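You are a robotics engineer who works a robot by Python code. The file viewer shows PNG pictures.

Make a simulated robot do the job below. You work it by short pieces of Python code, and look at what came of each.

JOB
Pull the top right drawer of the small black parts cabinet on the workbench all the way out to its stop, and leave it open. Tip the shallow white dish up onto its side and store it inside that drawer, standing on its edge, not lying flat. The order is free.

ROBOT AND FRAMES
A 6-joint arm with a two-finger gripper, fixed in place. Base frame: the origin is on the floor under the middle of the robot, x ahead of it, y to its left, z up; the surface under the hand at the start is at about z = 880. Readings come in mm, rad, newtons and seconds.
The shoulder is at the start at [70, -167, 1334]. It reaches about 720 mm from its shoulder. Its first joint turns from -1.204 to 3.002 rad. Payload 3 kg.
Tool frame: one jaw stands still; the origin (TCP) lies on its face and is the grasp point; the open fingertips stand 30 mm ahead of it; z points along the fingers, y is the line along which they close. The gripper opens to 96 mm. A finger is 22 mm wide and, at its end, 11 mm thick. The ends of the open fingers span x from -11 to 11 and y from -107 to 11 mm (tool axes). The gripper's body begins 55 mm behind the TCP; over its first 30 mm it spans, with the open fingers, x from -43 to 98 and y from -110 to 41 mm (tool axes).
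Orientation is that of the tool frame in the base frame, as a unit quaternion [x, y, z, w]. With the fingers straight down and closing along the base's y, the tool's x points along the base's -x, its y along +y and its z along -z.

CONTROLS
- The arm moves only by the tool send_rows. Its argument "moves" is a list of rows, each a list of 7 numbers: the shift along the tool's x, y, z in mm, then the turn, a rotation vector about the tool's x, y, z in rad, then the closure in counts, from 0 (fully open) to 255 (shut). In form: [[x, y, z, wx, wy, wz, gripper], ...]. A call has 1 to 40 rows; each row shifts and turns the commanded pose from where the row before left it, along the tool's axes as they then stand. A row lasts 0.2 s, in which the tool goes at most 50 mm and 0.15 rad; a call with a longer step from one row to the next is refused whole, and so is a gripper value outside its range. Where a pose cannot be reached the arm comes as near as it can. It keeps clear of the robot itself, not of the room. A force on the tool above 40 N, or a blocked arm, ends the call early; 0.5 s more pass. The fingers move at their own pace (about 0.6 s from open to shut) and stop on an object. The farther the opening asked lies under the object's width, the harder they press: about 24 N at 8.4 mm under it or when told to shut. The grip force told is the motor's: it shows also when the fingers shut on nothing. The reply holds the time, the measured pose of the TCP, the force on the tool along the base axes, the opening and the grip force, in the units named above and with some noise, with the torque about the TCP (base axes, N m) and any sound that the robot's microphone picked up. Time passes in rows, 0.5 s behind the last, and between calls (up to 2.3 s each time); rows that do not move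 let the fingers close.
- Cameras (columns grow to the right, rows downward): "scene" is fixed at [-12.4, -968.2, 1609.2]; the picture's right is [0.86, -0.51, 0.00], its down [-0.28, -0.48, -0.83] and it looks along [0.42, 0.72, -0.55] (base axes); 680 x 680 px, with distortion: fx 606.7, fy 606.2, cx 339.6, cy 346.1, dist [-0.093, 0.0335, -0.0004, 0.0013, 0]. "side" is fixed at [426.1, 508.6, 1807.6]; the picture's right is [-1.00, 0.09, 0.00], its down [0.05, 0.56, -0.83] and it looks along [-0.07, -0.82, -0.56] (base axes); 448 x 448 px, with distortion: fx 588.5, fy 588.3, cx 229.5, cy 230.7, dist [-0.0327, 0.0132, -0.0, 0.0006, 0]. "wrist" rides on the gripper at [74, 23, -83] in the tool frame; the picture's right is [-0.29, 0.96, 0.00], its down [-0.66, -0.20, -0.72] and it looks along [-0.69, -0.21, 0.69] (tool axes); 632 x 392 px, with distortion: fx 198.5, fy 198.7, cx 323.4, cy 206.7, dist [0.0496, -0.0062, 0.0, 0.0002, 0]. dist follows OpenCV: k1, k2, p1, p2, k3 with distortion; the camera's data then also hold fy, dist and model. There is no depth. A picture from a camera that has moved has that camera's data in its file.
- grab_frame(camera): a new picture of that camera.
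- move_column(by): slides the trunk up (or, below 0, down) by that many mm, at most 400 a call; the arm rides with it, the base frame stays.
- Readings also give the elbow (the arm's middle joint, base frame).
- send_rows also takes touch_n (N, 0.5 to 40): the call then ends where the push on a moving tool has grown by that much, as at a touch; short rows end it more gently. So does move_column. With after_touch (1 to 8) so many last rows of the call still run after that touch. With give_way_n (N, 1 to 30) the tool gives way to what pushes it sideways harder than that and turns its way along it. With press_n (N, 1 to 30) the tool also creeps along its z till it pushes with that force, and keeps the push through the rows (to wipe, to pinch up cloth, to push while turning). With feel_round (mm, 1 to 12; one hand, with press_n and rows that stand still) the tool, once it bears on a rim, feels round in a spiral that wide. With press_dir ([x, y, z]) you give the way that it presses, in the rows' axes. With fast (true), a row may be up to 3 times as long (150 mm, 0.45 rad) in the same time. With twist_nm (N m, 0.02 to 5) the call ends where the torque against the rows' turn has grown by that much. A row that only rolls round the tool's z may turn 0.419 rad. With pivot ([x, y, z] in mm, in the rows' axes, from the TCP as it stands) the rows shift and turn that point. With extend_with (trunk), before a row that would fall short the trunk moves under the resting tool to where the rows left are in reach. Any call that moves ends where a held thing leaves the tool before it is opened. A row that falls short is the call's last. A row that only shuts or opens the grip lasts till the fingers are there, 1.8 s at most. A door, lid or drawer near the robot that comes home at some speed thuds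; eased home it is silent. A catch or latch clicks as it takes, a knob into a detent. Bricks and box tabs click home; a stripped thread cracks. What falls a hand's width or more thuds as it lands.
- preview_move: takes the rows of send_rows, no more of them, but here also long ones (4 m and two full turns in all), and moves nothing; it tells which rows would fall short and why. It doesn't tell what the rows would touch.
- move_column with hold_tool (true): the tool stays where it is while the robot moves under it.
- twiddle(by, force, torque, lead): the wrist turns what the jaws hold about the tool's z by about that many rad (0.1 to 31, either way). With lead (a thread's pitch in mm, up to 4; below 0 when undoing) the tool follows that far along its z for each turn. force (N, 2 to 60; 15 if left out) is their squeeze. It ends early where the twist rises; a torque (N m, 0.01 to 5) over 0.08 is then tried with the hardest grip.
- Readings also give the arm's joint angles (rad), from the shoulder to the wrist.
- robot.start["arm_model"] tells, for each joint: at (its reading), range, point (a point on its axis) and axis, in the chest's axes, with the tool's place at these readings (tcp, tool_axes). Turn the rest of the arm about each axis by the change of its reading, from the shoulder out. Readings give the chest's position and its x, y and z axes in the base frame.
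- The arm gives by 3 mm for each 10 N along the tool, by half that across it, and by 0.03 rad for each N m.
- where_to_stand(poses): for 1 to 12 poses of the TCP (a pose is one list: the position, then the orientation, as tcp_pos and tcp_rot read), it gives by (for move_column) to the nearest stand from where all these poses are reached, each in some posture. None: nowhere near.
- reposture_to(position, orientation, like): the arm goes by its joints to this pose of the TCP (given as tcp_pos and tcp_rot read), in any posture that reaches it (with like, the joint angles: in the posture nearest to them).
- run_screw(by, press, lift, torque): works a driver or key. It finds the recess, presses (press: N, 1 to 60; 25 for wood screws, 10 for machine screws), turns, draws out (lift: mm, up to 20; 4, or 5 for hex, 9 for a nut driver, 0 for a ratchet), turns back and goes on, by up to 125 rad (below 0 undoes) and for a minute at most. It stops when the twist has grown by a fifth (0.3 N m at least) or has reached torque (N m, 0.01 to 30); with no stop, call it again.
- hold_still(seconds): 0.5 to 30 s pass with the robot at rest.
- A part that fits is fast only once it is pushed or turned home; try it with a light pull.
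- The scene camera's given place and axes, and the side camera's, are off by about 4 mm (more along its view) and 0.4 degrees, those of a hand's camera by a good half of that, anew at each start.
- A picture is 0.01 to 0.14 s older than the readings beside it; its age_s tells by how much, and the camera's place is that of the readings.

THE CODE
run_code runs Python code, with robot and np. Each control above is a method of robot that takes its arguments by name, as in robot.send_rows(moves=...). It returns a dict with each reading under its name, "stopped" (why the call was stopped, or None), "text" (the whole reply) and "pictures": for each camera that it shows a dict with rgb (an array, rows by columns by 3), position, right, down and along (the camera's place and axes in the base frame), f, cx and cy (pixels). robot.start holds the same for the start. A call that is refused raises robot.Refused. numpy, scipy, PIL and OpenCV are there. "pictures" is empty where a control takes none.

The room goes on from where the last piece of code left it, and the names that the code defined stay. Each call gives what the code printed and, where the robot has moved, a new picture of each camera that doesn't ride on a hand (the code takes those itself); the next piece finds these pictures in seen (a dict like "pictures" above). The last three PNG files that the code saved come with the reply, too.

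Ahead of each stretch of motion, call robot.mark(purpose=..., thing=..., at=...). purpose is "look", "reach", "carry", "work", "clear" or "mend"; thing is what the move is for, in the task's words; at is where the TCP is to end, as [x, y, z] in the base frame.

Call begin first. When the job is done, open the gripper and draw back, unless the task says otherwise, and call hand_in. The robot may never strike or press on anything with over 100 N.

Request:
begin()

```text
The code runs in /workdir/runs/start0.
t: 0.0
tcp_pos: [304.5, -252.8, 1381.2]
tcp_rot: [0.0, 1.0, 0.0, 0.0]
wrist_force: [0.5, -0.9, 0.4]
torque: [0.0, 0.0, 0.01]
grip_width: 96.1
grip_force: 0.1
joint angles: [0.213, 2.489, 0.0, 1.803, -0.635, 1.597, -3.002]
elbow: [54.4, -324.5, 1542.7]
trunk travel left (down, up): [-911.0, 29.0]
chest position: [-1.0, -2.9, 1334.2]
chest axes: [[1.0, 0.0002, 0.0], [-0.0002, 1.0, 0.0022], [0.0, -0.0022, 1.0]]
at 0 s; pictures: scene, side
```

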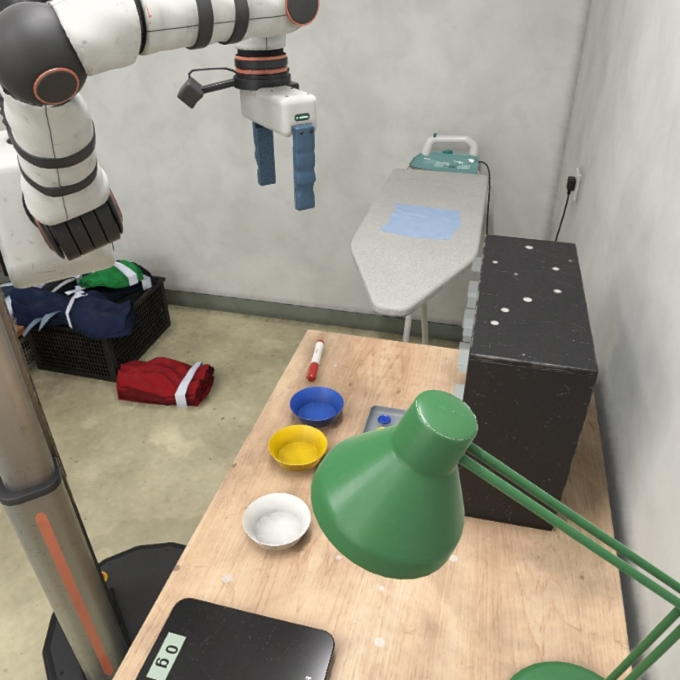

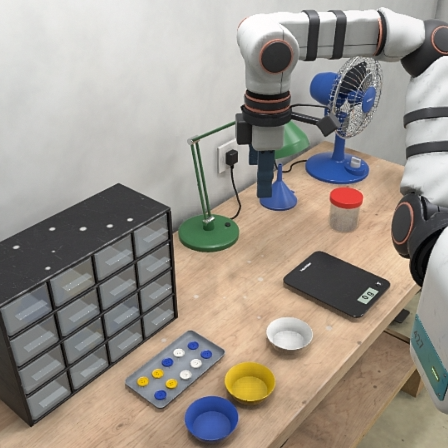

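```python
import numpy as np, cv2, json
from PIL import Image
print(robot.start.keys())
print(robot.start['arm_model'])
P={}
for c in ['scene','side','wrist']:
    r=robot.grab_frame(camera=c)
    P[c]=r['pictures'][c]
    print(c,{k:v for k,v in P[c].items() if k!='rgb'})
def save(p,name,box=None,s=2):
    im=Image.fromarray(np.asarray(p['rgb'] if isinstance(p,dict) else p).astype(np.uint8))
    if box: im=im.crop(box)
    im=im.resize((int(im.width*s),int(im.height*s)),Image.BICUBIC); im.save(name)
save(P['scene'],'a.png',(220,200,620,600),3)
save(P['side'],'b.png',(0,160,330,448),4)
save(P['wrist'],'c.png',None,2)
```

```text
dict_keys(['stopped', 'text', 't', 'tcp_pos', 'tcp_rot', 'wrist_force', 'torque', 'grip_width', 'grip_force', 'joint angles', 'elbow', 'trunk travel left (down, up)', 'chest position', 'chest axes', 'pictures', 'arm_model'])
{'at': [0.21276, 2.48901, 0.0, 1.80345, -0.63617, 1.59733, -3.00127], 'range': [[-1.15192, 2.96706], [-0.40143, 2.56563], [0.0, 0.0], [0.03491, 2.51327], [-2.86234, 2.86234], [-2.00713, 2.00713], [-3.00197, 3.00197]], 'point': [[70.1, -99.7, 0.2], [70.1, -164.0, 0.3], [56.8, -211.7, 61.6], [52.9, -322.9, 210.4], [137.5, -327.4, 234.8], [305.5, -246.2, 239.3], [305.5, -246.3, 184.3]], 'axis': [[0.0, -1.0, 0.0022], [-0.9774, -0.0005, -0.2112], [0.0, 0.0, 0.0], [-0.1282, 0.7959, 0.5917], [0.9898, 0.1401, 0.0261], [-0.14, 0.9901, -0.0027], [-0.0001, -0.0027, -1.0]], 'slides': [False, False, False, False, False, False, False], 'tcp': [305.5, -246.7, 49.3], 'tool_axes': [[-1.0, -0.0002, 0.0001], [-0.0002, 1.0, -0.0027], [-0.0001, -0.0027, -1.0]]}
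scene {'position': array([ -12.4, -968.2, 1609.2]), 'right': array([ 0.8626, -0.5058,  0.    ]), 'down': array([-0.2802, -0.4779, -0.8325]), 'along': array([ 0.4211,  0.7182, -0.554 ]), 'f': 606.7, 'cx': 339.6, 'cy': 346.1, 'fy': 606.2, 'dist': array([-0.093 ,  0.0335, -0.0004,  0.0013,  0.    ]), 'model': 'radial', 'age_s': 0.041}
side {'position': array([ 426.1,  508.6, 1807.6]), 'right': array([-0.9963,  0.0865,  0.    ]), 'down': array([ 0.0485,  0.5591, -0.8277]), 'along': array([-0.0716, -0.8246, -0.5612]), 'f': 588.5, 'cx': 229.5, 'cy': 230.7, 'fy': 588.3, 'dist': array([-0.0327,  0.0132, -0.    ,  0.0006,  0.    ]), 'model': 'radial', 'age_s': 0.053}
wrist {'position': array([ 231.7, -230.4, 1463.9]), 'right': array([0.2923, 0.9564, 0.0026]), 'down': array([ 0.6604, -0.2037,  0.7228]), 'along': array([ 0.6918, -0.2095, -0.6911]), 'f': 198.5, 'cx': 323.4, 'cy': 206.7, 'fy': 198.7, 'dist': array([ 0.0496, -0.0062,  0.    ,  0.0002,  0.    ]), 'model': 'radial', 'age_s': 0.023}
at 0 s; pictures: a.png, b.png, c.png
```

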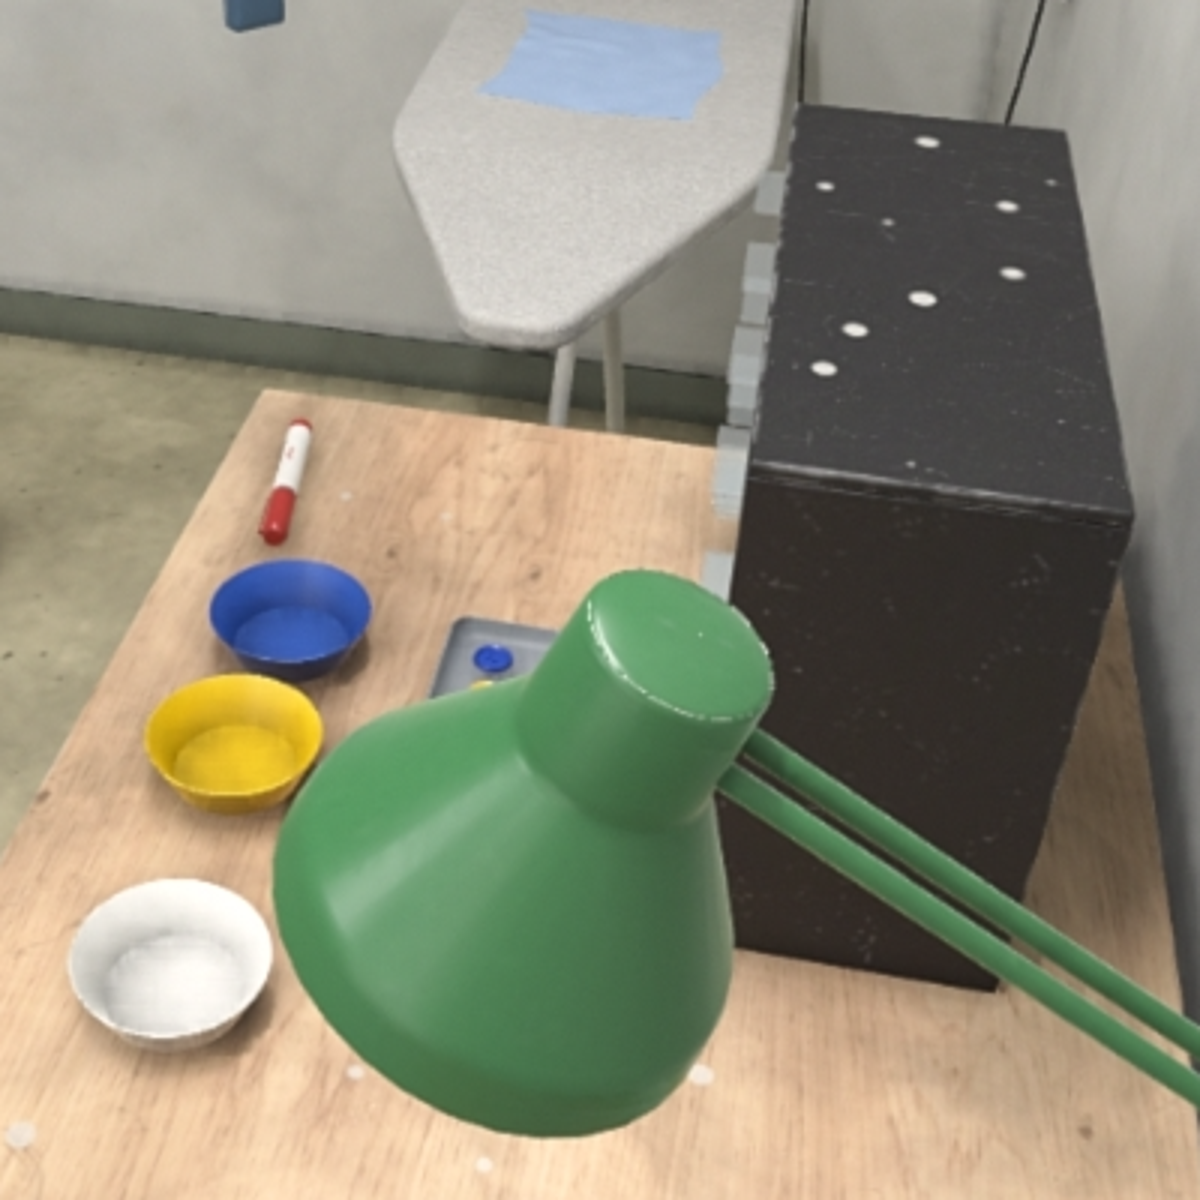

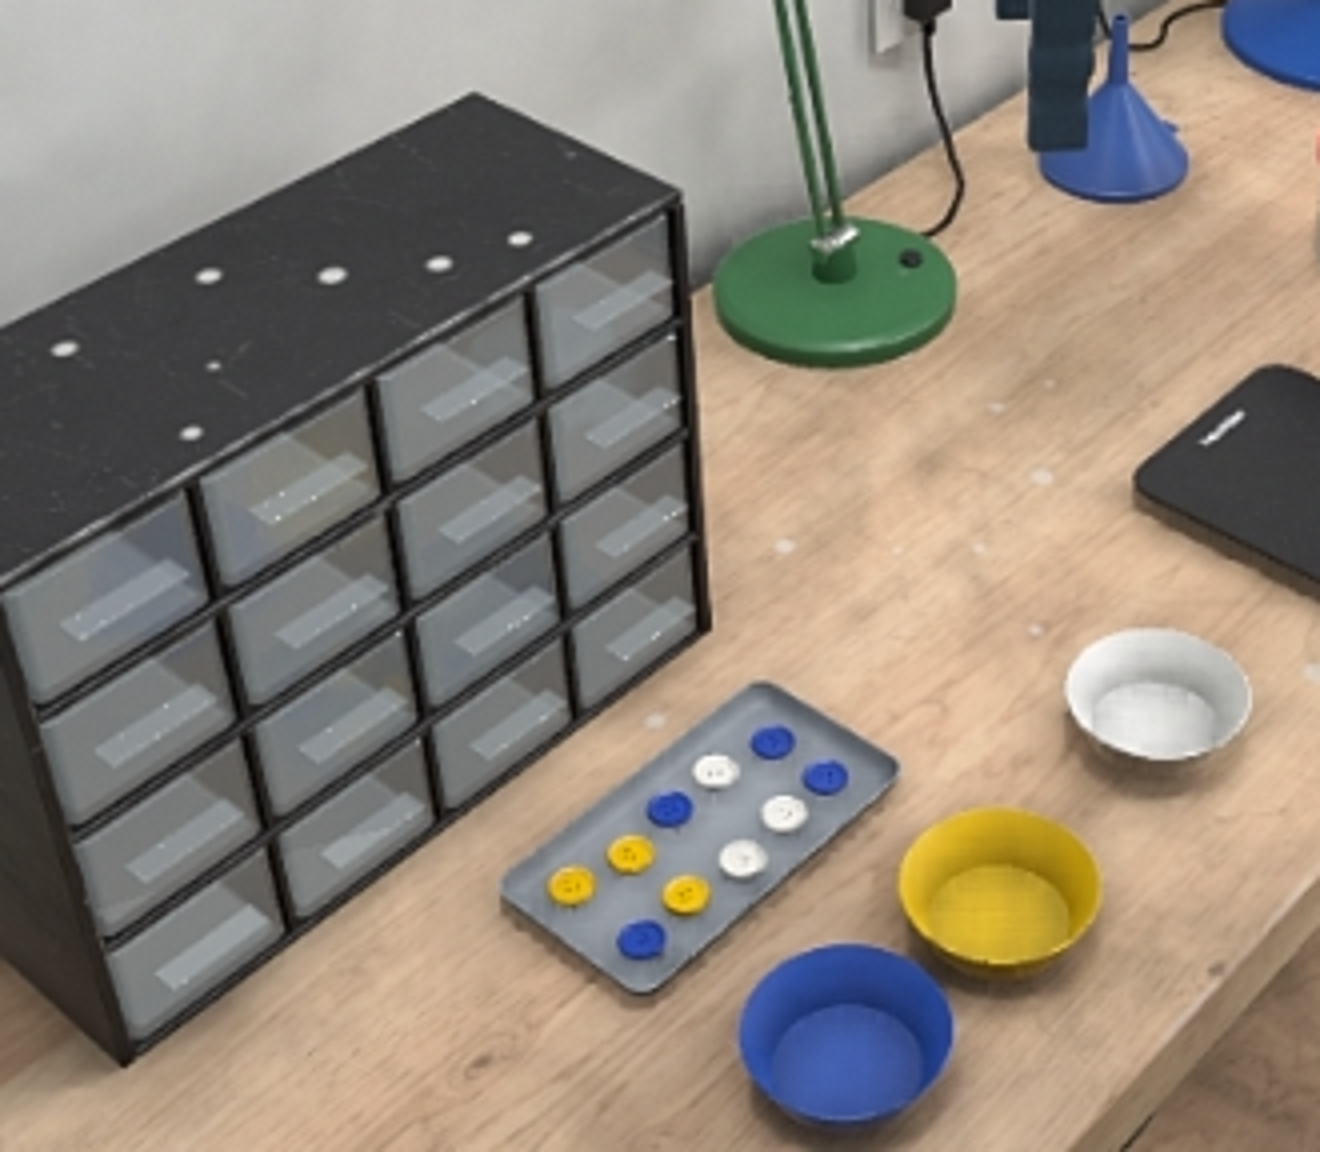

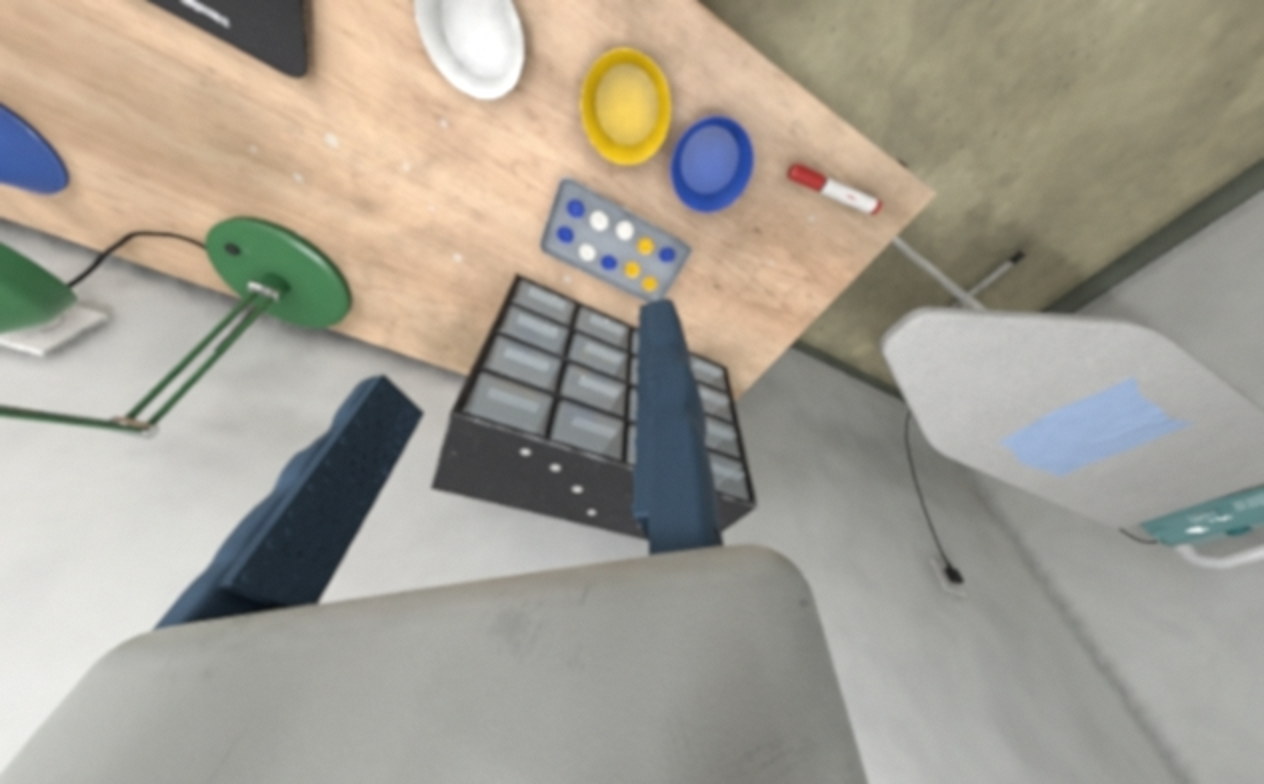

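```python
from scipy.spatial.transform import Rotation as Rot
from scipy.optimize import least_squares
def K(p): return np.array([[p['f'],0,p['cx']],[0,p['fy'],p['cy']],[0,0,1.]])
def RM(p): 
    M=np.array([p['right'],p['down'],p['along']],float)
    u,s,vt=np.linalg.svd(M); return u@vt
def ray(p,uv):
    x=cv2.undistortPointsIter(np.array(uv,float).reshape(1,1,2),K(p),np.array(p['dist'],float),None,None,(3,100,1e-9)).ravel()
    d=RM(p).T@np.array([x[0],x[1],1]); return np.array(p['position'],float),d/np.linalg.norm(d)
def proj(p,X):
    X=np.atleast_2d(np.array(X,float)); Xc=(X-p['position'])@RM(p).T
    uv,_=cv2.projectPoints(Xc.reshape(-1,1,3),np.zeros(3),np.zeros(3),K(p),np.array(p['dist'],float)); return uv.reshape(-1,2)
def onz(p,uv,z):
    o,d=ray(p,uv); return o+d*(z-o[2])/d[2]
def tri(obs):
    A=np.zeros((3,3));b=np.zeros(3)
    for p,uv in obs:
        o,d=ray(p,uv);M=np.eye(3)-np.outer(d,d);A+=M;b+=M@o
    X=np.linalg.solve(A,b)
    return X,[np.round(proj(p,X)[0]-uv,1) for p,uv in obs]
def avg(c,n=8):
    ps=[robot.grab_frame(camera=c)['pictures'][c] for i in range(n)]
    q=dict(ps[-1]); q['rgb']=np.mean([p['rgb'].astype(float) for p in ps],0)
    for k in ['position','right','down','along']: q[k]=np.mean([p[k] for p in ps],0)
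    return q
np.set_printoptions(precision=1,suppress=True)
A0={c:avg(c) for c in P}
S,D,W=A0['scene'],A0['side'],A0['wrist']
a=lambda u,v:(220+(u+.5)/3-.5,200+(v+.5)/3-.5)
b=lambda u,v:((u+.5)/4-.5,160+(v+.5)/4-.5)
c=lambda u,v:((u+.5)/2-.5,(v+.5)/2-.5)
print('top front right',tri([(S,a(750,463)),(D,b(681,192)),(W,c(453,411))]))
print('top back right',tri([(S,a(1133,515)),(D,b(474,92)),(W,c(433,488))]))
print('bottom front right',tri([(D,b(711,630)),(W,c(518,275))]))
print('top front left',tri([(S,a(799,103)),(W,c(755,505))]))
print('spot1',tri([(S,a(824,368)),(D,b(519,239)),(W,c(525,452))]))
print('spot2',tri([(S,a(855,330)),(D,b(439,264)),(W,c(555,467))]))
print('spot3',tri([(S,a(922,298)),(D,b(331,275)),(W,c(577,489))]))
print('spot4',tri([(S,a(1012,273)),(D,b(208,276)),(W,c(591,512))]))
print('tablespot',tri([(S,a(701,1075)),(D,b(785,546)),(W,c(457,258))]))
print('tablespot2',tri([(S,a(355,1073)),(D,b(1035,630)),(W,c(444,124))]))
print('dish',tri([(S,a(171,958)),(D,b(1158,695))]))
save(S,'a.png',(230,480,330,560),10)
save(D,'b.png',(110,195,190,285),12)
save(W,'c.png',(205,120,325,250),8)
```

```text
top front right (array([ 455.2, -505.7, 1177.4]), [array([ 3.3, -2.1]), array([1.8, 1.3]), array([-0. , -0.2])])
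top back right (array([ 566.8, -615.7, 1178.2]), [array([ 3.3, -2.5]), array([1.6, 1.5]), array([-0. , -0.2])])
bottom front right (array([ 458.6, -505.4,  884.6]), [array([-0.1, -0.1]), array([ 0. , -0.1])])
top front left (array([ 725.8, -229.4, 1180. ]), [array([ 0.4, -0.8]), array([-0.1, -0.6])])
spot1 (array([ 533.6, -466.4, 1179.9]), [array([ 3.5, -2. ]), array([2.1, 0.9]), array([ 0.5, -0.5])])
spot2 (array([ 570.7, -447.4, 1179.6]), [array([ 3.4, -2. ]), array([2.3, 1.1]), array([ 0.5, -0.4])])
spot3 (array([ 621.2, -441.2, 1180.1]), [array([ 3.4, -2.1]), array([2.3, 1.2]), array([ 0.6, -0.4])])
spot4 (array([ 679.8, -445.8, 1180.2]), [array([ 3.4, -1.9]), array([2.5, 1.1]), array([ 0.8, -0.3])])
tablespot (array([ 410.2, -579.6,  879.4]), [array([ 3.1, -1.4]), array([1.2, 0.5]), array([-0.1, -0.6])])
tablespot2 (array([ 269. , -493.4,  878.3]), [array([ 3.5, -1.3]), array([1.4, 0.7]), array([-0.6, -1. ])])
dish (array([ 212.9, -407.5,  905.9]), [array([ 2.5, -0.6]), array([1.7, 0.3])])
at 0 s; pictures: a.png, b.png, c.png
```

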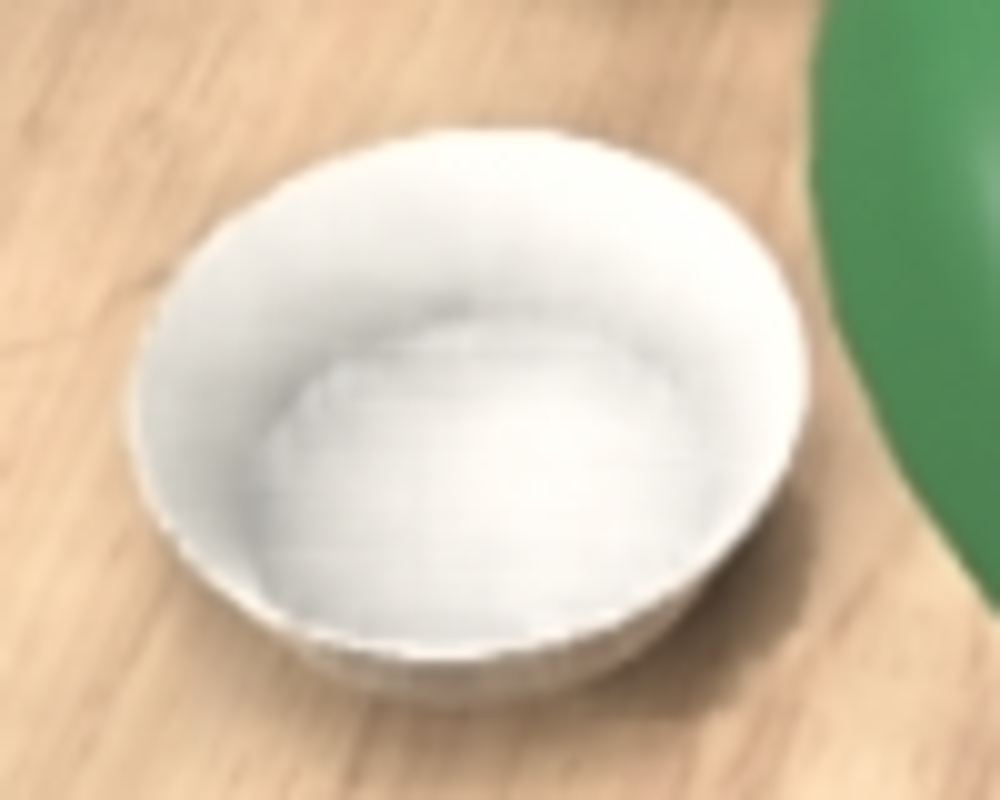

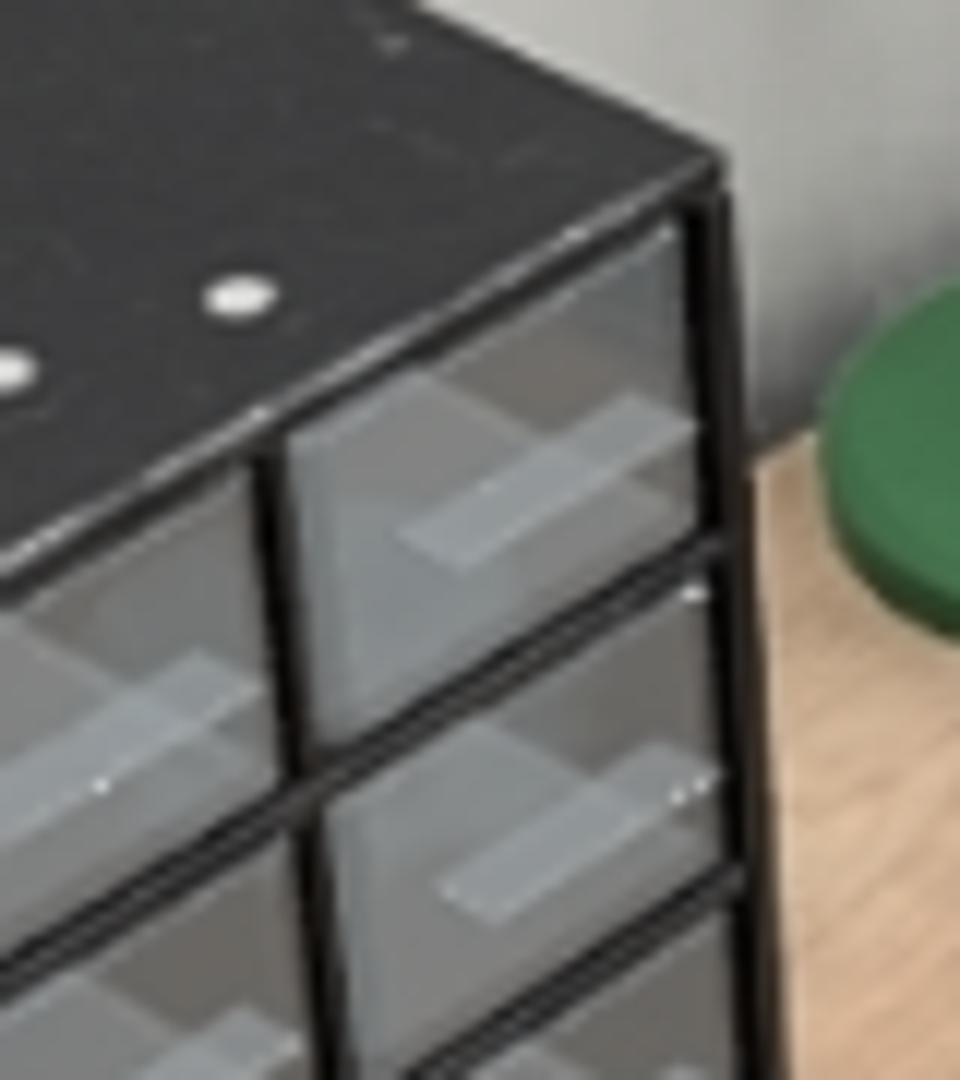

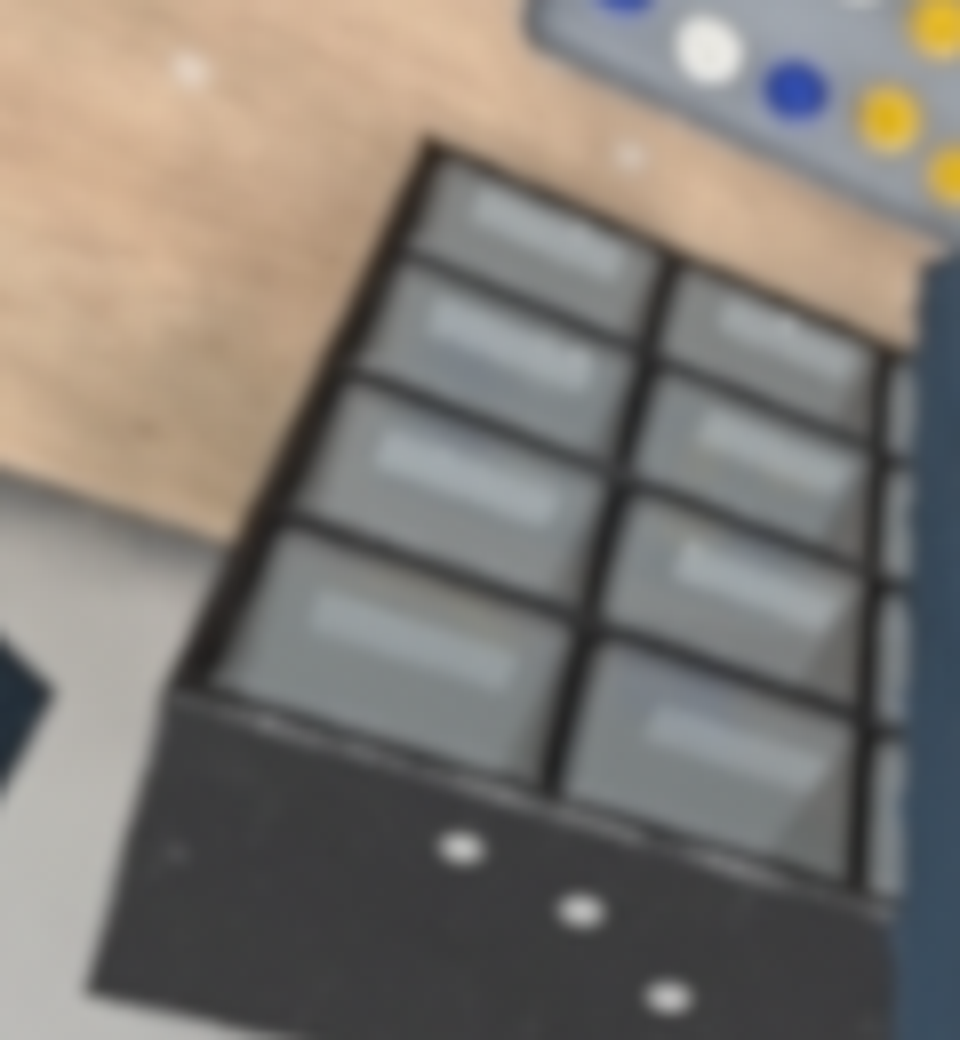

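```python
def overlay(p,name,box,s,polys,col=(255,0,0),gain=1):
    im=Image.fromarray(np.clip(np.asarray(p['rgb'])*gain,0,255).astype(np.uint8)).crop(box)
    im=np.array(im.resize((int(im.width*s),int(im.height*s)),Image.BICUBIC))
    for pl in polys:
        uv=proj(p,pl); uv=(uv-np.array(box[:2])+.5)*s-.5
        if len(uv)==1: cv2.circle(im,tuple(int(x) for x in np.round(uv[0])),3,col,1)
        else: cv2.polylines(im,[np.round(uv*16).astype(np.int32)],False,col,1,cv2.LINE_AA,4)
    Image.fromarray(im).save(name)
T0=np.array(robot.start['tcp_pos']);R0=Rot.from_quat(robot.start['tcp_rot']).as_matrix()
print(robot.start['tcp_rot'],T0)
def tips(T,R,w):
    o=[]
    for y0,y1 in [(0,11),(-w,-w-11)]:
        o.append(T+np.array([[-11,y0,30],[11,y0,30],[11,y1,30],[-11,y1,30],[-11,y0,30]])@R.T)
    return o
overlay(S,'a.png',(230,100,340,220),9,tips(T0,R0,96),gain=1.3)
overlay(D,'b.png',(230,120,310,210),11,tips(T0,R0,96),gain=1.6)
overlay(W,'c.png',(70,130,410,330),4,tips(T0,R0,96),gain=1.3)
```

```text
[0.0, 1.0, 0.0, 0.0] [ 304.5 -252.8 1381.2]
at 0 s; pictures: a.png, b.png, c.png
```

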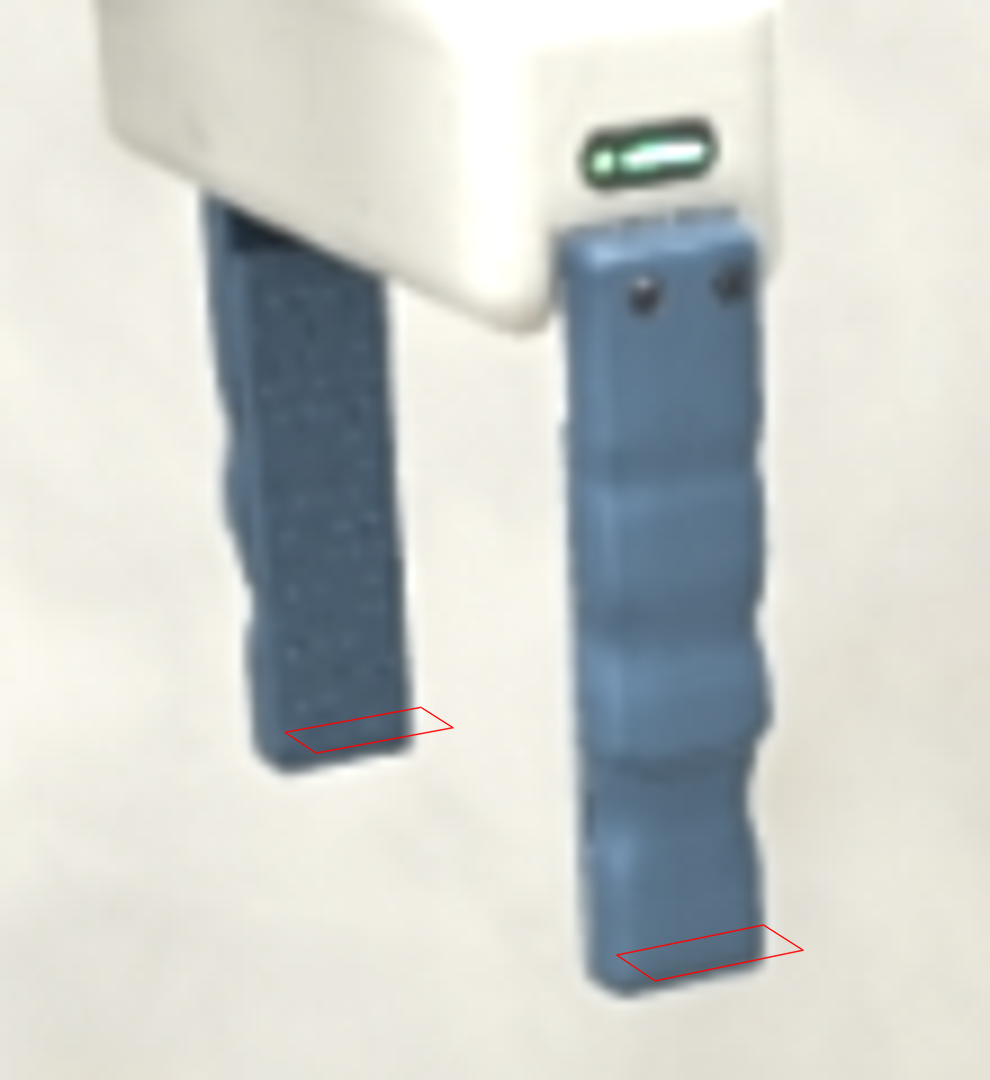

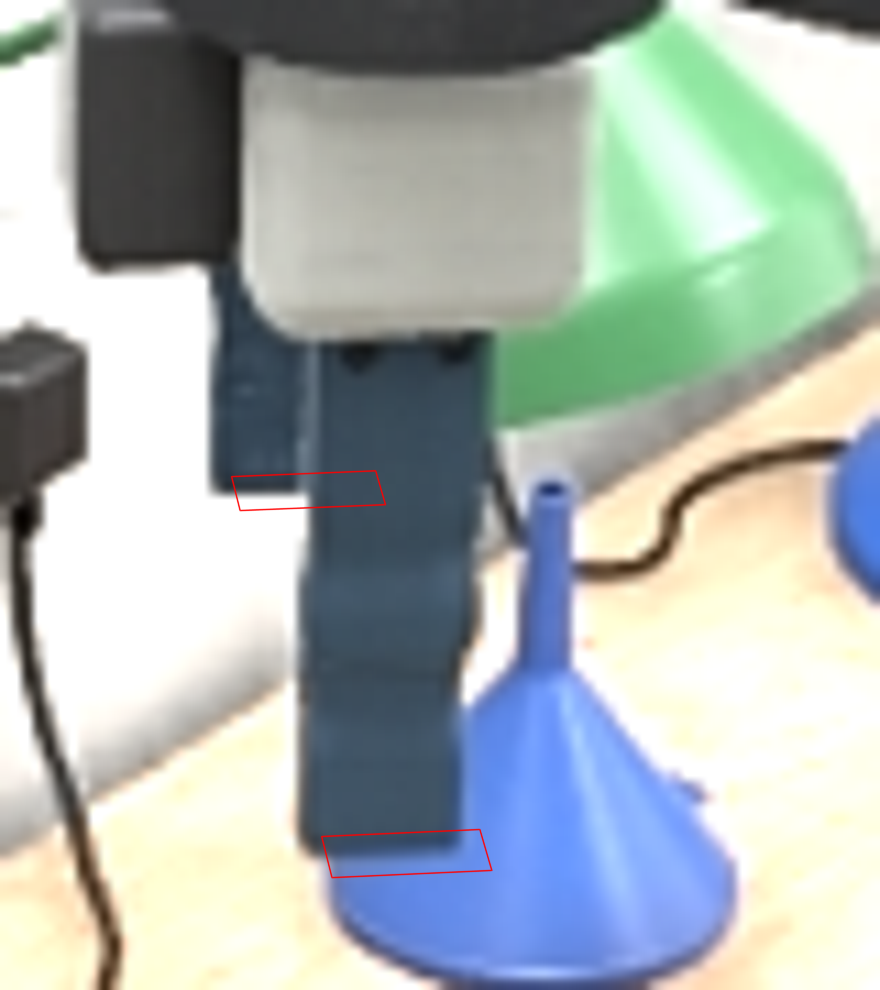

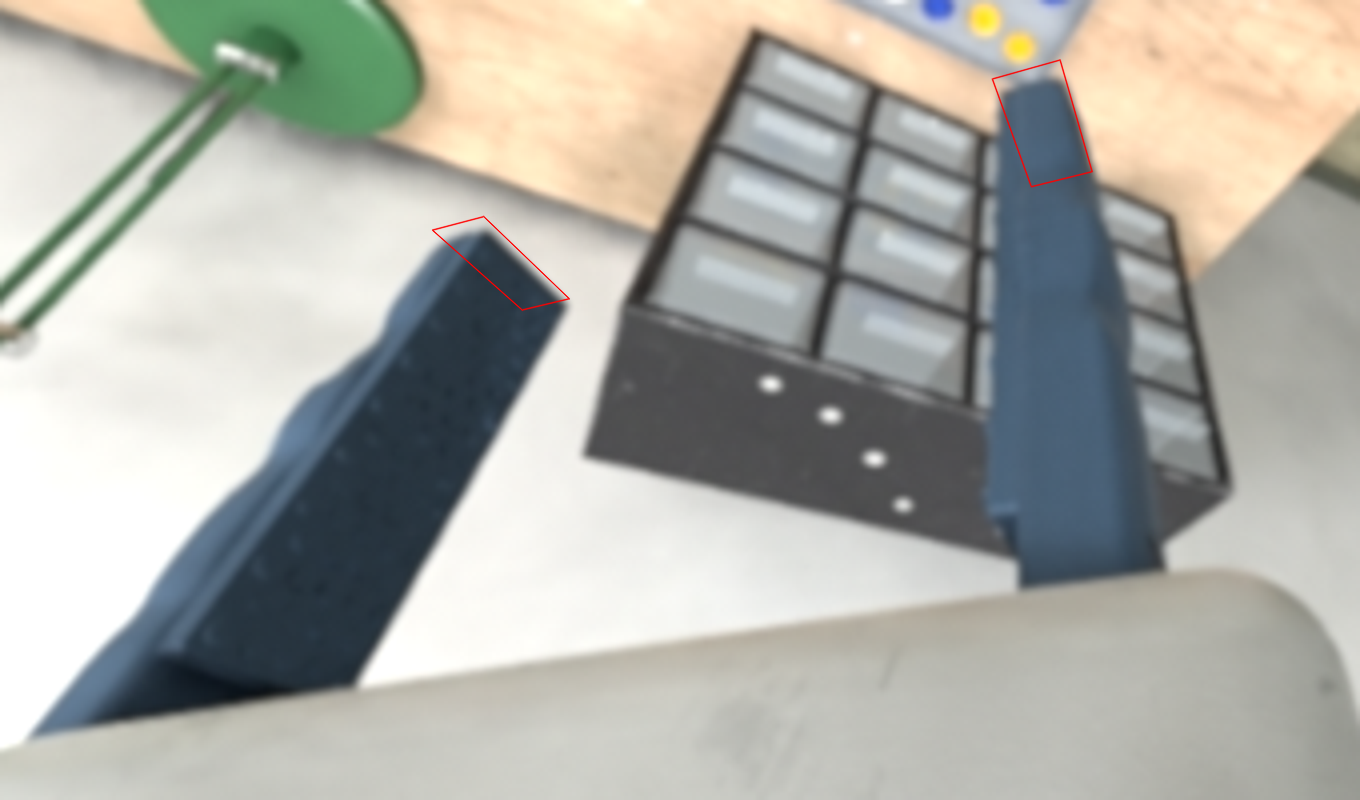

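```python
def blob(p,uv,r=4):
    g=np.asarray(p['rgb'],float)[...,2]; u,v=uv
    for it in range(4):
        iu,iv=int(round(u)),int(round(v)); w=g[iv-r:iv+r+1,iu-r:iu+r+1]
        bg=np.median(np.r_[w[0],w[-1],w[:,0],w[:,-1]]); ww=np.clip(w-bg-0.3*(w.max()-bg),0,None)
        yy,xx=np.mgrid[iv-r:iv+r+1,iu-r:iu+r+1]; u=(ww*xx).sum()/ww.sum(); v=(ww*yy).sum()/ww.sum()
    return (u,v)
def cr(box,s): return lambda u,v:(box[0]+(u+.5)/s-.5,box[1]+(v+.5)/s-.5)
pts={
'tfr':dict(S=a(750,463),D=b(681,192),W=c(453,411)),
'tbr':dict(S=a(1133,515),D=b(474,92),W=c(433,488)),
'bfr':dict(D=b(711,630),W=c(518,275)),
'tfl':dict(S=a(799,103),W=c(755,505)),
's1':dict(S=blob(S,a(824,368),7),D=blob(D,b(519,239),5),W=blob(W,c(525,452),5)),
's2':dict(S=blob(S,a(855,330),7),D=blob(D,b(439,264),5),W=blob(W,c(555,467),5)),
's3':dict(S=blob(S,a(922,298),7),D=blob(D,b(331,275),6),W=blob(W,c(577,489),5)),
's4':dict(S=blob(S,a(1012,273),7),D=blob(D,b(208,276),6),W=blob(W,c(591,512),5)),
's5':dict(S=blob(S,a(1007,206),7),D=blob(D,b(64,349),5)),
's6':dict(S=blob(S,a(825,186),6),D=blob(D,b(191,433),5)),
't1':dict(S=blob(S,a(701,1075),6),D=blob(D,b(785,546)),W=blob(W,c(457,258))),
't2':dict(S=blob(S,a(355,1073),5),D=blob(D,b(1035,630)),W=blob(W,c(444,124))),
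't3':dict(S=blob(S,(379,642),8),D=blob(D,b(1042,477),5),W=blob(W,c(332,140),6)),
'tc':dict(S=a(263,390),W=c(935,192)),
'btn':dict(S=a(493,658),D=b(641,939),W=c(667,254)),
}
fa=cr((230,100),9);fb=cr((230,120),11);fc=cr((70,130),4)
anch=[('S',[11,0,30],fa(280,776)),('S',[-11,0,30],fa(414,750)),('S',[11,-107,30],fa(622,1000)),('S',[-11,-107,30],fa(766,970)),
('D',[-11,11,30],fb(303,858)),('D',[11,11,30],fb(461,851)),('D',[-11,-96,30],fb(212,494)),
('W',[11,-96,30],fc(485,228)),('W',[-11,-96,30],fc(570,305)),('W',[11,0,30],fc(997,92)),('W',[11,11,30],fc(1063,73))]
def adj(p,x):
    q=dict(p); q['position']=np.array(p['position'])+x[:3]; M=RM(p)@Rot.from_rotvec(x[3:]*1e-3).as_matrix().T
    q['right'],q['down'],q['along']=M; return q
cams0=dict(S=S,D=D,W=W); names=list(pts)
X0=np.array([tri([(cams0[k],uv) for k,uv in pts[n].items()])[0] for n in names])
def res(x):
    cs={k:adj(cams0[k],x[6*i:6*i+6]) for i,k in enumerate('SDW')}
    r=[x[0:3]/4,x[3:6]/6,x[6:9]/4,x[9:12]/6,x[12:15]/2,x[15:18]/4]
    zt,zc=x[18:20]; X=x[20:].reshape(-1,3)
    r.append([(zt-880)/4])
    for n,Xn in zip(names,X):
        sg=0.25 if n[0] in 'st' and n[1].isdigit() else 0.7
        for k,uv in pts[n].items(): r.append((proj(cs[k],Xn)[0]-uv)/sg)
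        if n in('t1','t2','t3','tc'): r.append([(Xn[2]-zt)/0.5])
        if n[0]=='s': r.append([(Xn[2]-zc)/0.3])
    for k,t,uv in anch: r.append((proj(cs[k],T0+R0@np.array(t))[0]-uv)/0.8)
    return np.concatenate(r)
sol=least_squares(res,np.r_[np.zeros(18),880,1180,X0.ravel()])
print(sol.cost,sol.x[:18].reshape(3,6),sol.x[18:20])
CS,CD,CW=sol.x[:18].reshape(3,6)
S1,D1,W1=adj(S,CS),adj(D,CD),adj(W,CW)
XX=dict(zip(names,sol.x[20:].reshape(-1,3)))
for n in names: print(n,XX[n])
save(D,'b.png',(255,305,325,365),14)
save(W,'c.png',(195,0,275,60),12)
save(S,'a.png',(445,230,505,400),7)
```

```text
8.254545840813911 [[ 2.1 -1.1  1.   3.   1.5 -4.8]
 [-3.6 -2.  -3.6  0.5  0.3 -1. ]
 [-1.5  0.1 -0.8  0.6  1.1  0.1]] [ 879.2 1179. ]
tfr [ 454.5 -506.5 1176.5]
tbr [ 565.6 -617.5 1176.7]
bfr [ 454.3 -502.7  885.1]
tfl [ 733.2 -229.1 1177.6]
s1 [ 532.4 -467.5 1178.9]
s2 [ 569.8 -448.7 1179. ]
s3 [ 620.1 -443.  1179. ]
s4 [ 678.8 -447.5 1179. ]
s5 [ 735.2 -392.1 1179. ]
s6 [ 666.7 -323.7 1179. ]
t1 [ 408.8 -578.9  879.2]
t2 [ 267.9 -492.   879.4]
t3 [ 245.9 -630.7  879.1]
tc [521.9  77.9 879.2]
btn [ 491.  -278.5  886.4]
at 0 s; pictures: b.png, c.png, a.png
```

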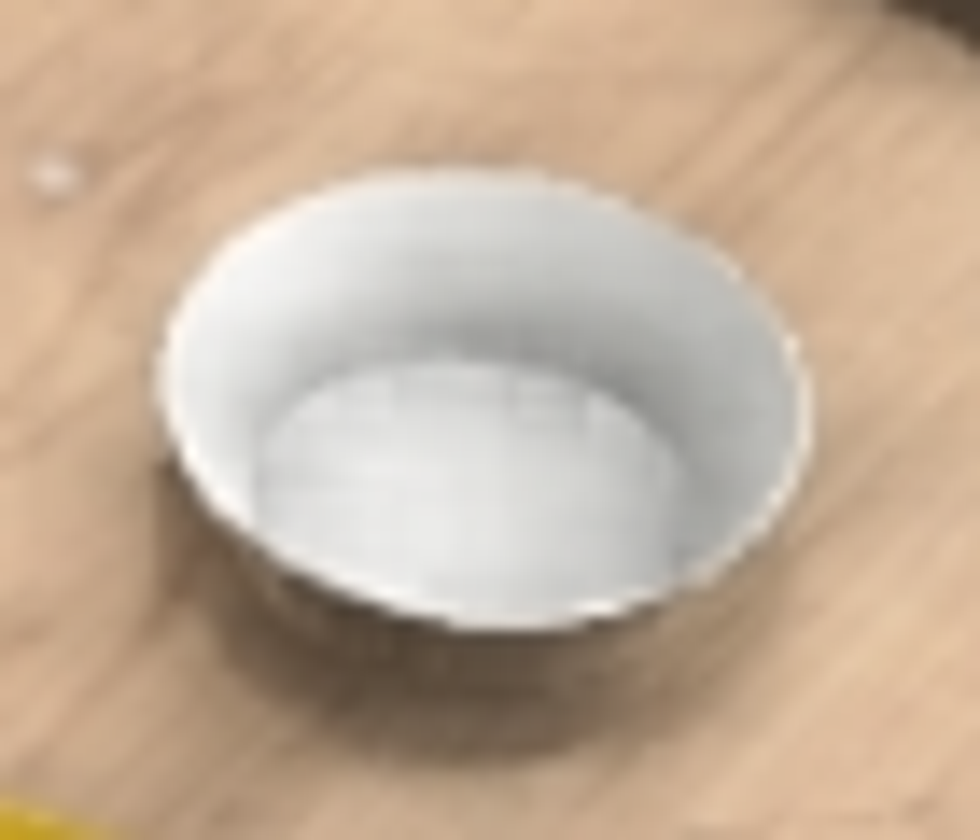

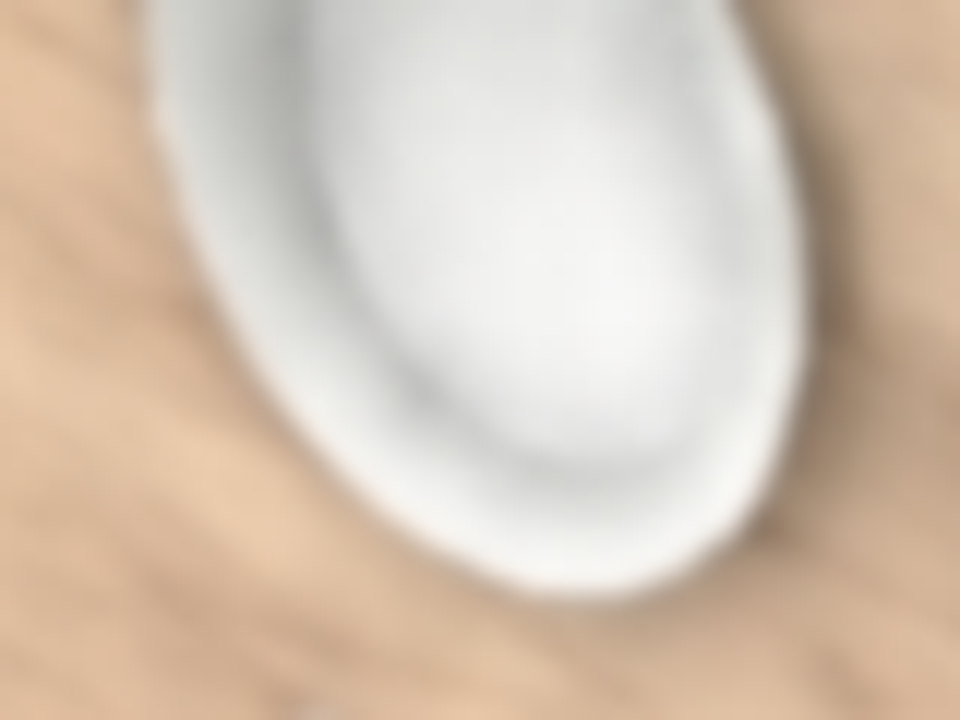

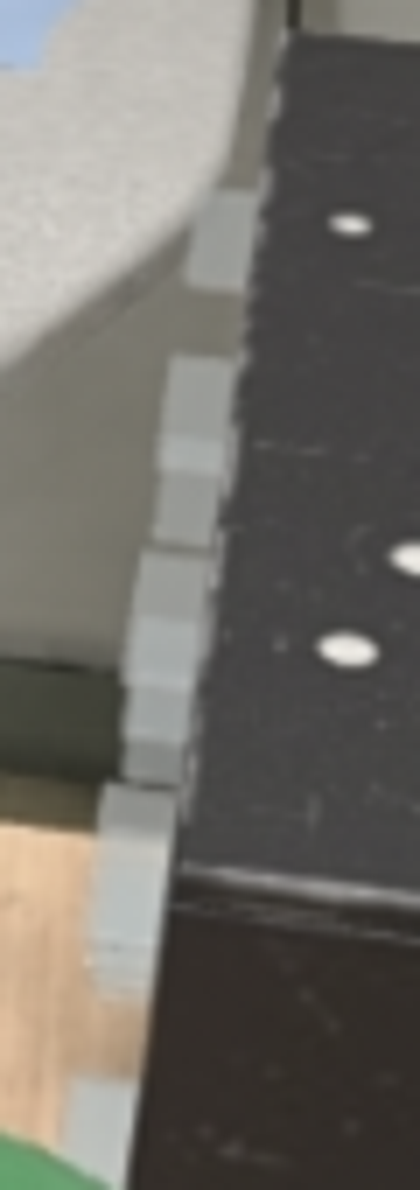

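```python
f1=cr((230,480),10);f2=cr((255,305),14);f3=cr((195,0),12)
rim=[(S1,f1(*q)) for q in [(126,410),(160,300),(280,182),(490,126),(650,166),(770,265),(809,370),(770,500),(680,590),(560,645),(440,661),(300,636),(180,548)]]+\
[(D1,f2(*q)) for q in [(157,375),(200,270),(320,190),(470,168),(620,196),(750,280),(817,410),(780,520),(680,592),(520,631),(380,606),(250,540),(180,460)]]+\
[(W1,f3(*q)) for q in [(143,20),(160,150),(225,330),(360,505),(580,604),(740,535),(810,320),(780,130),(730,10)]]
def rr(x): return [np.linalg.norm(onz(p,uv,x[2])[:2]-x[:2])-x[3] for p,uv in rim]
s=least_squares(rr,[212,-407,906,50]);print(s.x,np.round(s.fun,1)); DC=s.x[:2].copy()
bot=[(D1,f2(*q)) for q in [(256,480),(300,400),(450,357),(600,385),(680,470),(685,540)]]+[(S1,f1(*q)) for q in [(250,490),(300,380),(480,312),(620,335),(705,430)]]+[(W1,f3(*q)) for q in [(305,100),(345,280),(430,390),(580,465),(690,430)]]
s2=least_squares(lambda x:[np.linalg.norm(onz(p,uv,x[0])[:2]-DC)-x[1] for p,uv in bot],[881,33]);print(s2.x,s2.fun)
print('outer bottom r',[np.linalg.norm(onz(S1,f1(*q),879.2)[:2]-DC) for q in [(440,712),(560,690),(340,685)]])
# cabinet frame
O=np.array([454.5,-506.5,0]); 
U=XX['tfl']-XX['tfr'];U[2]=0;print(np.linalg.norm(U),np.degrees(np.arctan2(U[1],U[0])));U/=np.linalg.norm(U); N=np.array([-U[1],U[0],0]);Z=np.array([0,0,1.])
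CF=np.array([U,N,Z])
def cab(X): return (np.array(X)-O)@CF.T
def wor(c): return O+np.array(c,float)@CF
def onn(p,uv,n):
    o,d=ray(p,uv); return cab(o+d*(n-(o-O)@N)/(d@N))
g=cr((110,195),12); h=cr((205,120),8); k=cr((445,230),7)
print('dish cab',cab([*DC,879]))
for nm,q in dict(TL=(286,440),TR=(680,215),BR=(700,525),BL=(320,752),tabL=(398,535),tabR=(635,393)).items(): print(nm,onn(D1,g(*q),0))
for nm,q in dict(TR=(210,680),TL=(540,782),BL=(570,625),BR=(285,530),tabR=(305,625),tabL=(503,692)).items(): print('W',nm,onn(W1,h(*q),0))
for nm,ob in dict(tipL=[(D1,g(462,570)),(W1,h(520,655)),(S1,k(104,786))],tipR=[(D1,g(700,428)),(W1,h(320,590)),(S1,k(88,948))],rootL=[(D1,g(398,535)),(W1,h(503,692))],rootR=[(D1,g(635,393)),(W1,h(305,625))]).items():
    X,e=tri(ob);print(nm,cab(X),e)
# lamp
print('lamp base',cab(onz(D1,b(835,285),895)), cab(onz(W1,c(278,272),895)))
print('lamp elbow',[ (cab(x),e) for x,e in [tri([(D1,(192,140)),(W1,c(135,425))])]])
print('shoulder',cab([70,-167,1334]),'tcp',cab(T0))
```

```text
[ 213.  -405.5  909.4   50.5] [-0.2 -0.4  0.2  0.4 -1.2 -1.2 -0.1 -0.1 -0.1 -0.1 -0.1 -0.2 -0.9 -0.2
 -0.5 -0.2 -0.2 -0.  -0.3  0.7  0.6 -0.1  0.8 -0.5 -0.7 -0.5 -0.4  0.1
  1.3  1.5  0.7  1.   1.1  0.3 -0.4]
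[884.5  35.2] [-1.  -0.4 -2.  -0.4 -1.3 -2.2 -0.7  1.2  0.3  1.2  0.4 -0.2  2.4  1.5
  0.5  0.8]
outer bottom r [np.float64(35.95066538921988), np.float64(34.794563286734586), np.float64(36.02320910042349)]
393.27721587000656 44.86311679810712
dish cab [-99.9 241.9 879. ]
TL [  98.5    0.  1170.7]
TR [  10.1    0.  1170.4]
BR [  10.6    0.  1107.3]
BL [  98.6    0.  1108.7]
tabL [  77.5    0.  1141. ]
tabR [  23.2    0.  1141.2]
W TR [   7.3    0.  1170.1]
W TL [  95.2   -0.  1169.9]
W BL [  93.3   -0.  1106.9]
W BR [   9.2   -0.  1108.9]
W tabR [  23.4   -0.  1141.4]
W tabL [  79.1   -0.  1142. ]
tipL [  78.9   16.6 1142.2] [array([-0.1,  0.1]), array([-0.1,  0.2]), array([-0.3,  0.2])]
tipR [  23.6   14.6 1140.7] [array([-0.4, -0. ]), array([-0.2, -0.1]), array([-0.4, -0. ])]
rootL [  79.     1.5 1142.9] [array([-0.1, -0.2]), array([ 0.1, -0.1])]
rootR [  23.4    0.2 1141.5] [array([-0., -0.]), array([ 0., -0.])]
lamp base [-294.2 -165.9  895. ] [-300.5 -157.2  895. ]
lamp elbow [(array([-307.1, -227.5, 1143.8]), [array([0. , 0.5]), array([-0.6,  0.4])])]
shoulder [ -33.   511.9 1334. ] tcp [  72.6  285.6 1381.2]
at 0 s; pictures: none, as the robot has not moved
```

```python
AM=robot.start['arm_model'];q0=np.array(AM['at']);QR=np.array(AM['range']);JP=np.array(AM['point']);JA=np.array(AM['axis'])
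CH=np.array(robot.start['chest position']);CA=np.array(robot.start['chest axes']).T
def fk(q,dz=0):
    R=np.eye(3);t=np.zeros(3);ps=[]
    for i in range(7):
        ps.append(R@JP[i]+t)
        Ri=Rot.from_rotvec(JA[i]*(q[i]-q0[i])).as_matrix(); t=t+R@(JP[i]-Ri@JP[i]); R=R@Ri
    w=lambda p:CA@p+CH+[0,0,dz]
    return w(R@np.array(AM['tcp'])+t),CA@R@np.array(AM['tool_axes']).T,np.array([w(p) for p in ps])
idx=[0,1,3,4,5,6]
def ik(T,R,qi,dz=0):
    def f(x):
        q=np.zeros(7);q[idx]=x;t,r,_=fk(q,dz);return np.r_[(t-T)/200,Rot.from_matrix(r@R.T).as_rotvec()]
    s=least_squares(f,np.clip(np.array(qi)[idx],QR[idx,0]+1e-3,QR[idx,1]-1e-3),bounds=(QR[idx,0],QR[idx,1]),max_nfev=60)
    q=np.zeros(7);q[idx]=s.x;return q,np.linalg.norm(s.fun)*200
def frame(y,z):
    y=np.array(y,float);z=np.array(z,float);return np.array([np.cross(y,z),y,z]).T
np.set_printoptions(precision=2,suppress=True,linewidth=160)
def Rtab(p): p=np.radians(p);return frame(U,-np.cos(p)*Z-np.sin(p)*N)
for dz in [0,-100,-200]:
  for p in [0,20,35]:
    q=q0
    for n in [25,150]:
        q,e=ik(wor([79,n,1165]),Rtab(p),q,dz);print(dz,p,n,q,round(e,1),cab(fk(q,dz)[2][3]))
print('lamp cap',[(cab(x),e) for x,e in [tri([(S1,(446,414)),(D1,(262,112))])]])
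print('lamp shade',[(cab(x),e) for x,e in [tri([(S1,(385,520)),(D1,(287,147))])]])
```

```text
0 0 25 [-1.01  2.4   0.    0.78 -0.39  1.25 -2.88] 0.0 [ -31.26  260.85 1413.61]
0 0 150 [-0.47  2.2   0.    1.57 -0.94  1.1  -2.36] 0.0 [-115.51  295.22 1459.57]
0 20 25 [-0.71  2.32  0.    1.23 -0.89  0.82 -2.5 ] 0.0 [ -70.9   279.15 1451.66]
0 20 150 [-0.32  2.17  0.    1.84 -1.43  0.96 -1.91] 0.0 [-134.22  307.76 1466.86]
0 35 25 [-0.62  2.32  0.    1.44 -1.4   0.65 -2.02] 0.0 [ -79.25  287.55 1464.4 ]
0 35 150 [-0.32  2.29  0.    2.03 -1.81  0.89 -1.47] 0.0 [-115.86  314.97 1488.65]
-100 0 25 [-0.91  2.46  0.    0.58 -0.4   1.54 -2.91] 0.0 [ -25.36  269.92 1337.75]
-100 0 150 [-0.28  2.3   0.    1.48 -0.83  1.35 -2.42] 0.0 [-119.49  320.77 1393.89]
-100 20 25 [-0.53  2.38  0.    1.14 -0.84  1.07 -2.59] 0.0 [ -77.18  299.77 1384.15]
-100 20 150 [-0.09  2.26  0.    1.77 -1.21  1.17 -2.11] 0.0 [-146.95  339.27 1397.86]
-100 35 25 [-0.38  2.34  0.    1.4  -1.24  0.87 -2.25] 0.0 [ -99.95  313.02 1393.72]
-100 35 150 [-0.01  2.28  0.    1.97 -1.52  1.08 -1.81] 0.0 [-153.01  350.34 1404.74]
-200 0 25 [-0.96  2.53  0.    0.14 -0.35  1.88 -3.  ] 14.0 [  -3.77  270.27 1234.57]
-200 0 150 [-0.22  2.46  0.    1.25 -0.66  1.6  -2.55] 0.0 [ -99.43  344.48 1326.75]
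-200 20 25 [-0.49  2.49  0.    0.88 -0.7   1.33 -2.74] 0.0 [ -58.56  313.67 1305.91]
-200 20 150 [-0.    2.45  0.    1.56 -0.95  1.33 -2.33] 0.0 [-132.14  373.74 1335.88]
-200 35 25 [-0.29  2.45  0.    1.22 -1.02  1.06 -2.48] 0.0 [ -91.86  335.3  1320.87]
-200 35 150 [ 0.11  2.46  0.    1.78 -1.2   1.17 -2.11] 0.0 [-147.81  391.93 1339.29]
lamp cap [(array([-277.4 ,   13.77, 1298.39]), [array([-3.1,  1.6]), array([-1.1, -0.6])])]
lamp shade [(array([-321.07,   52.99, 1210.18]), [array([-5.3,  1.9]), array([-1.9, -0.7])])]
at 0 s; pictures: none, as the robot has not moved
```

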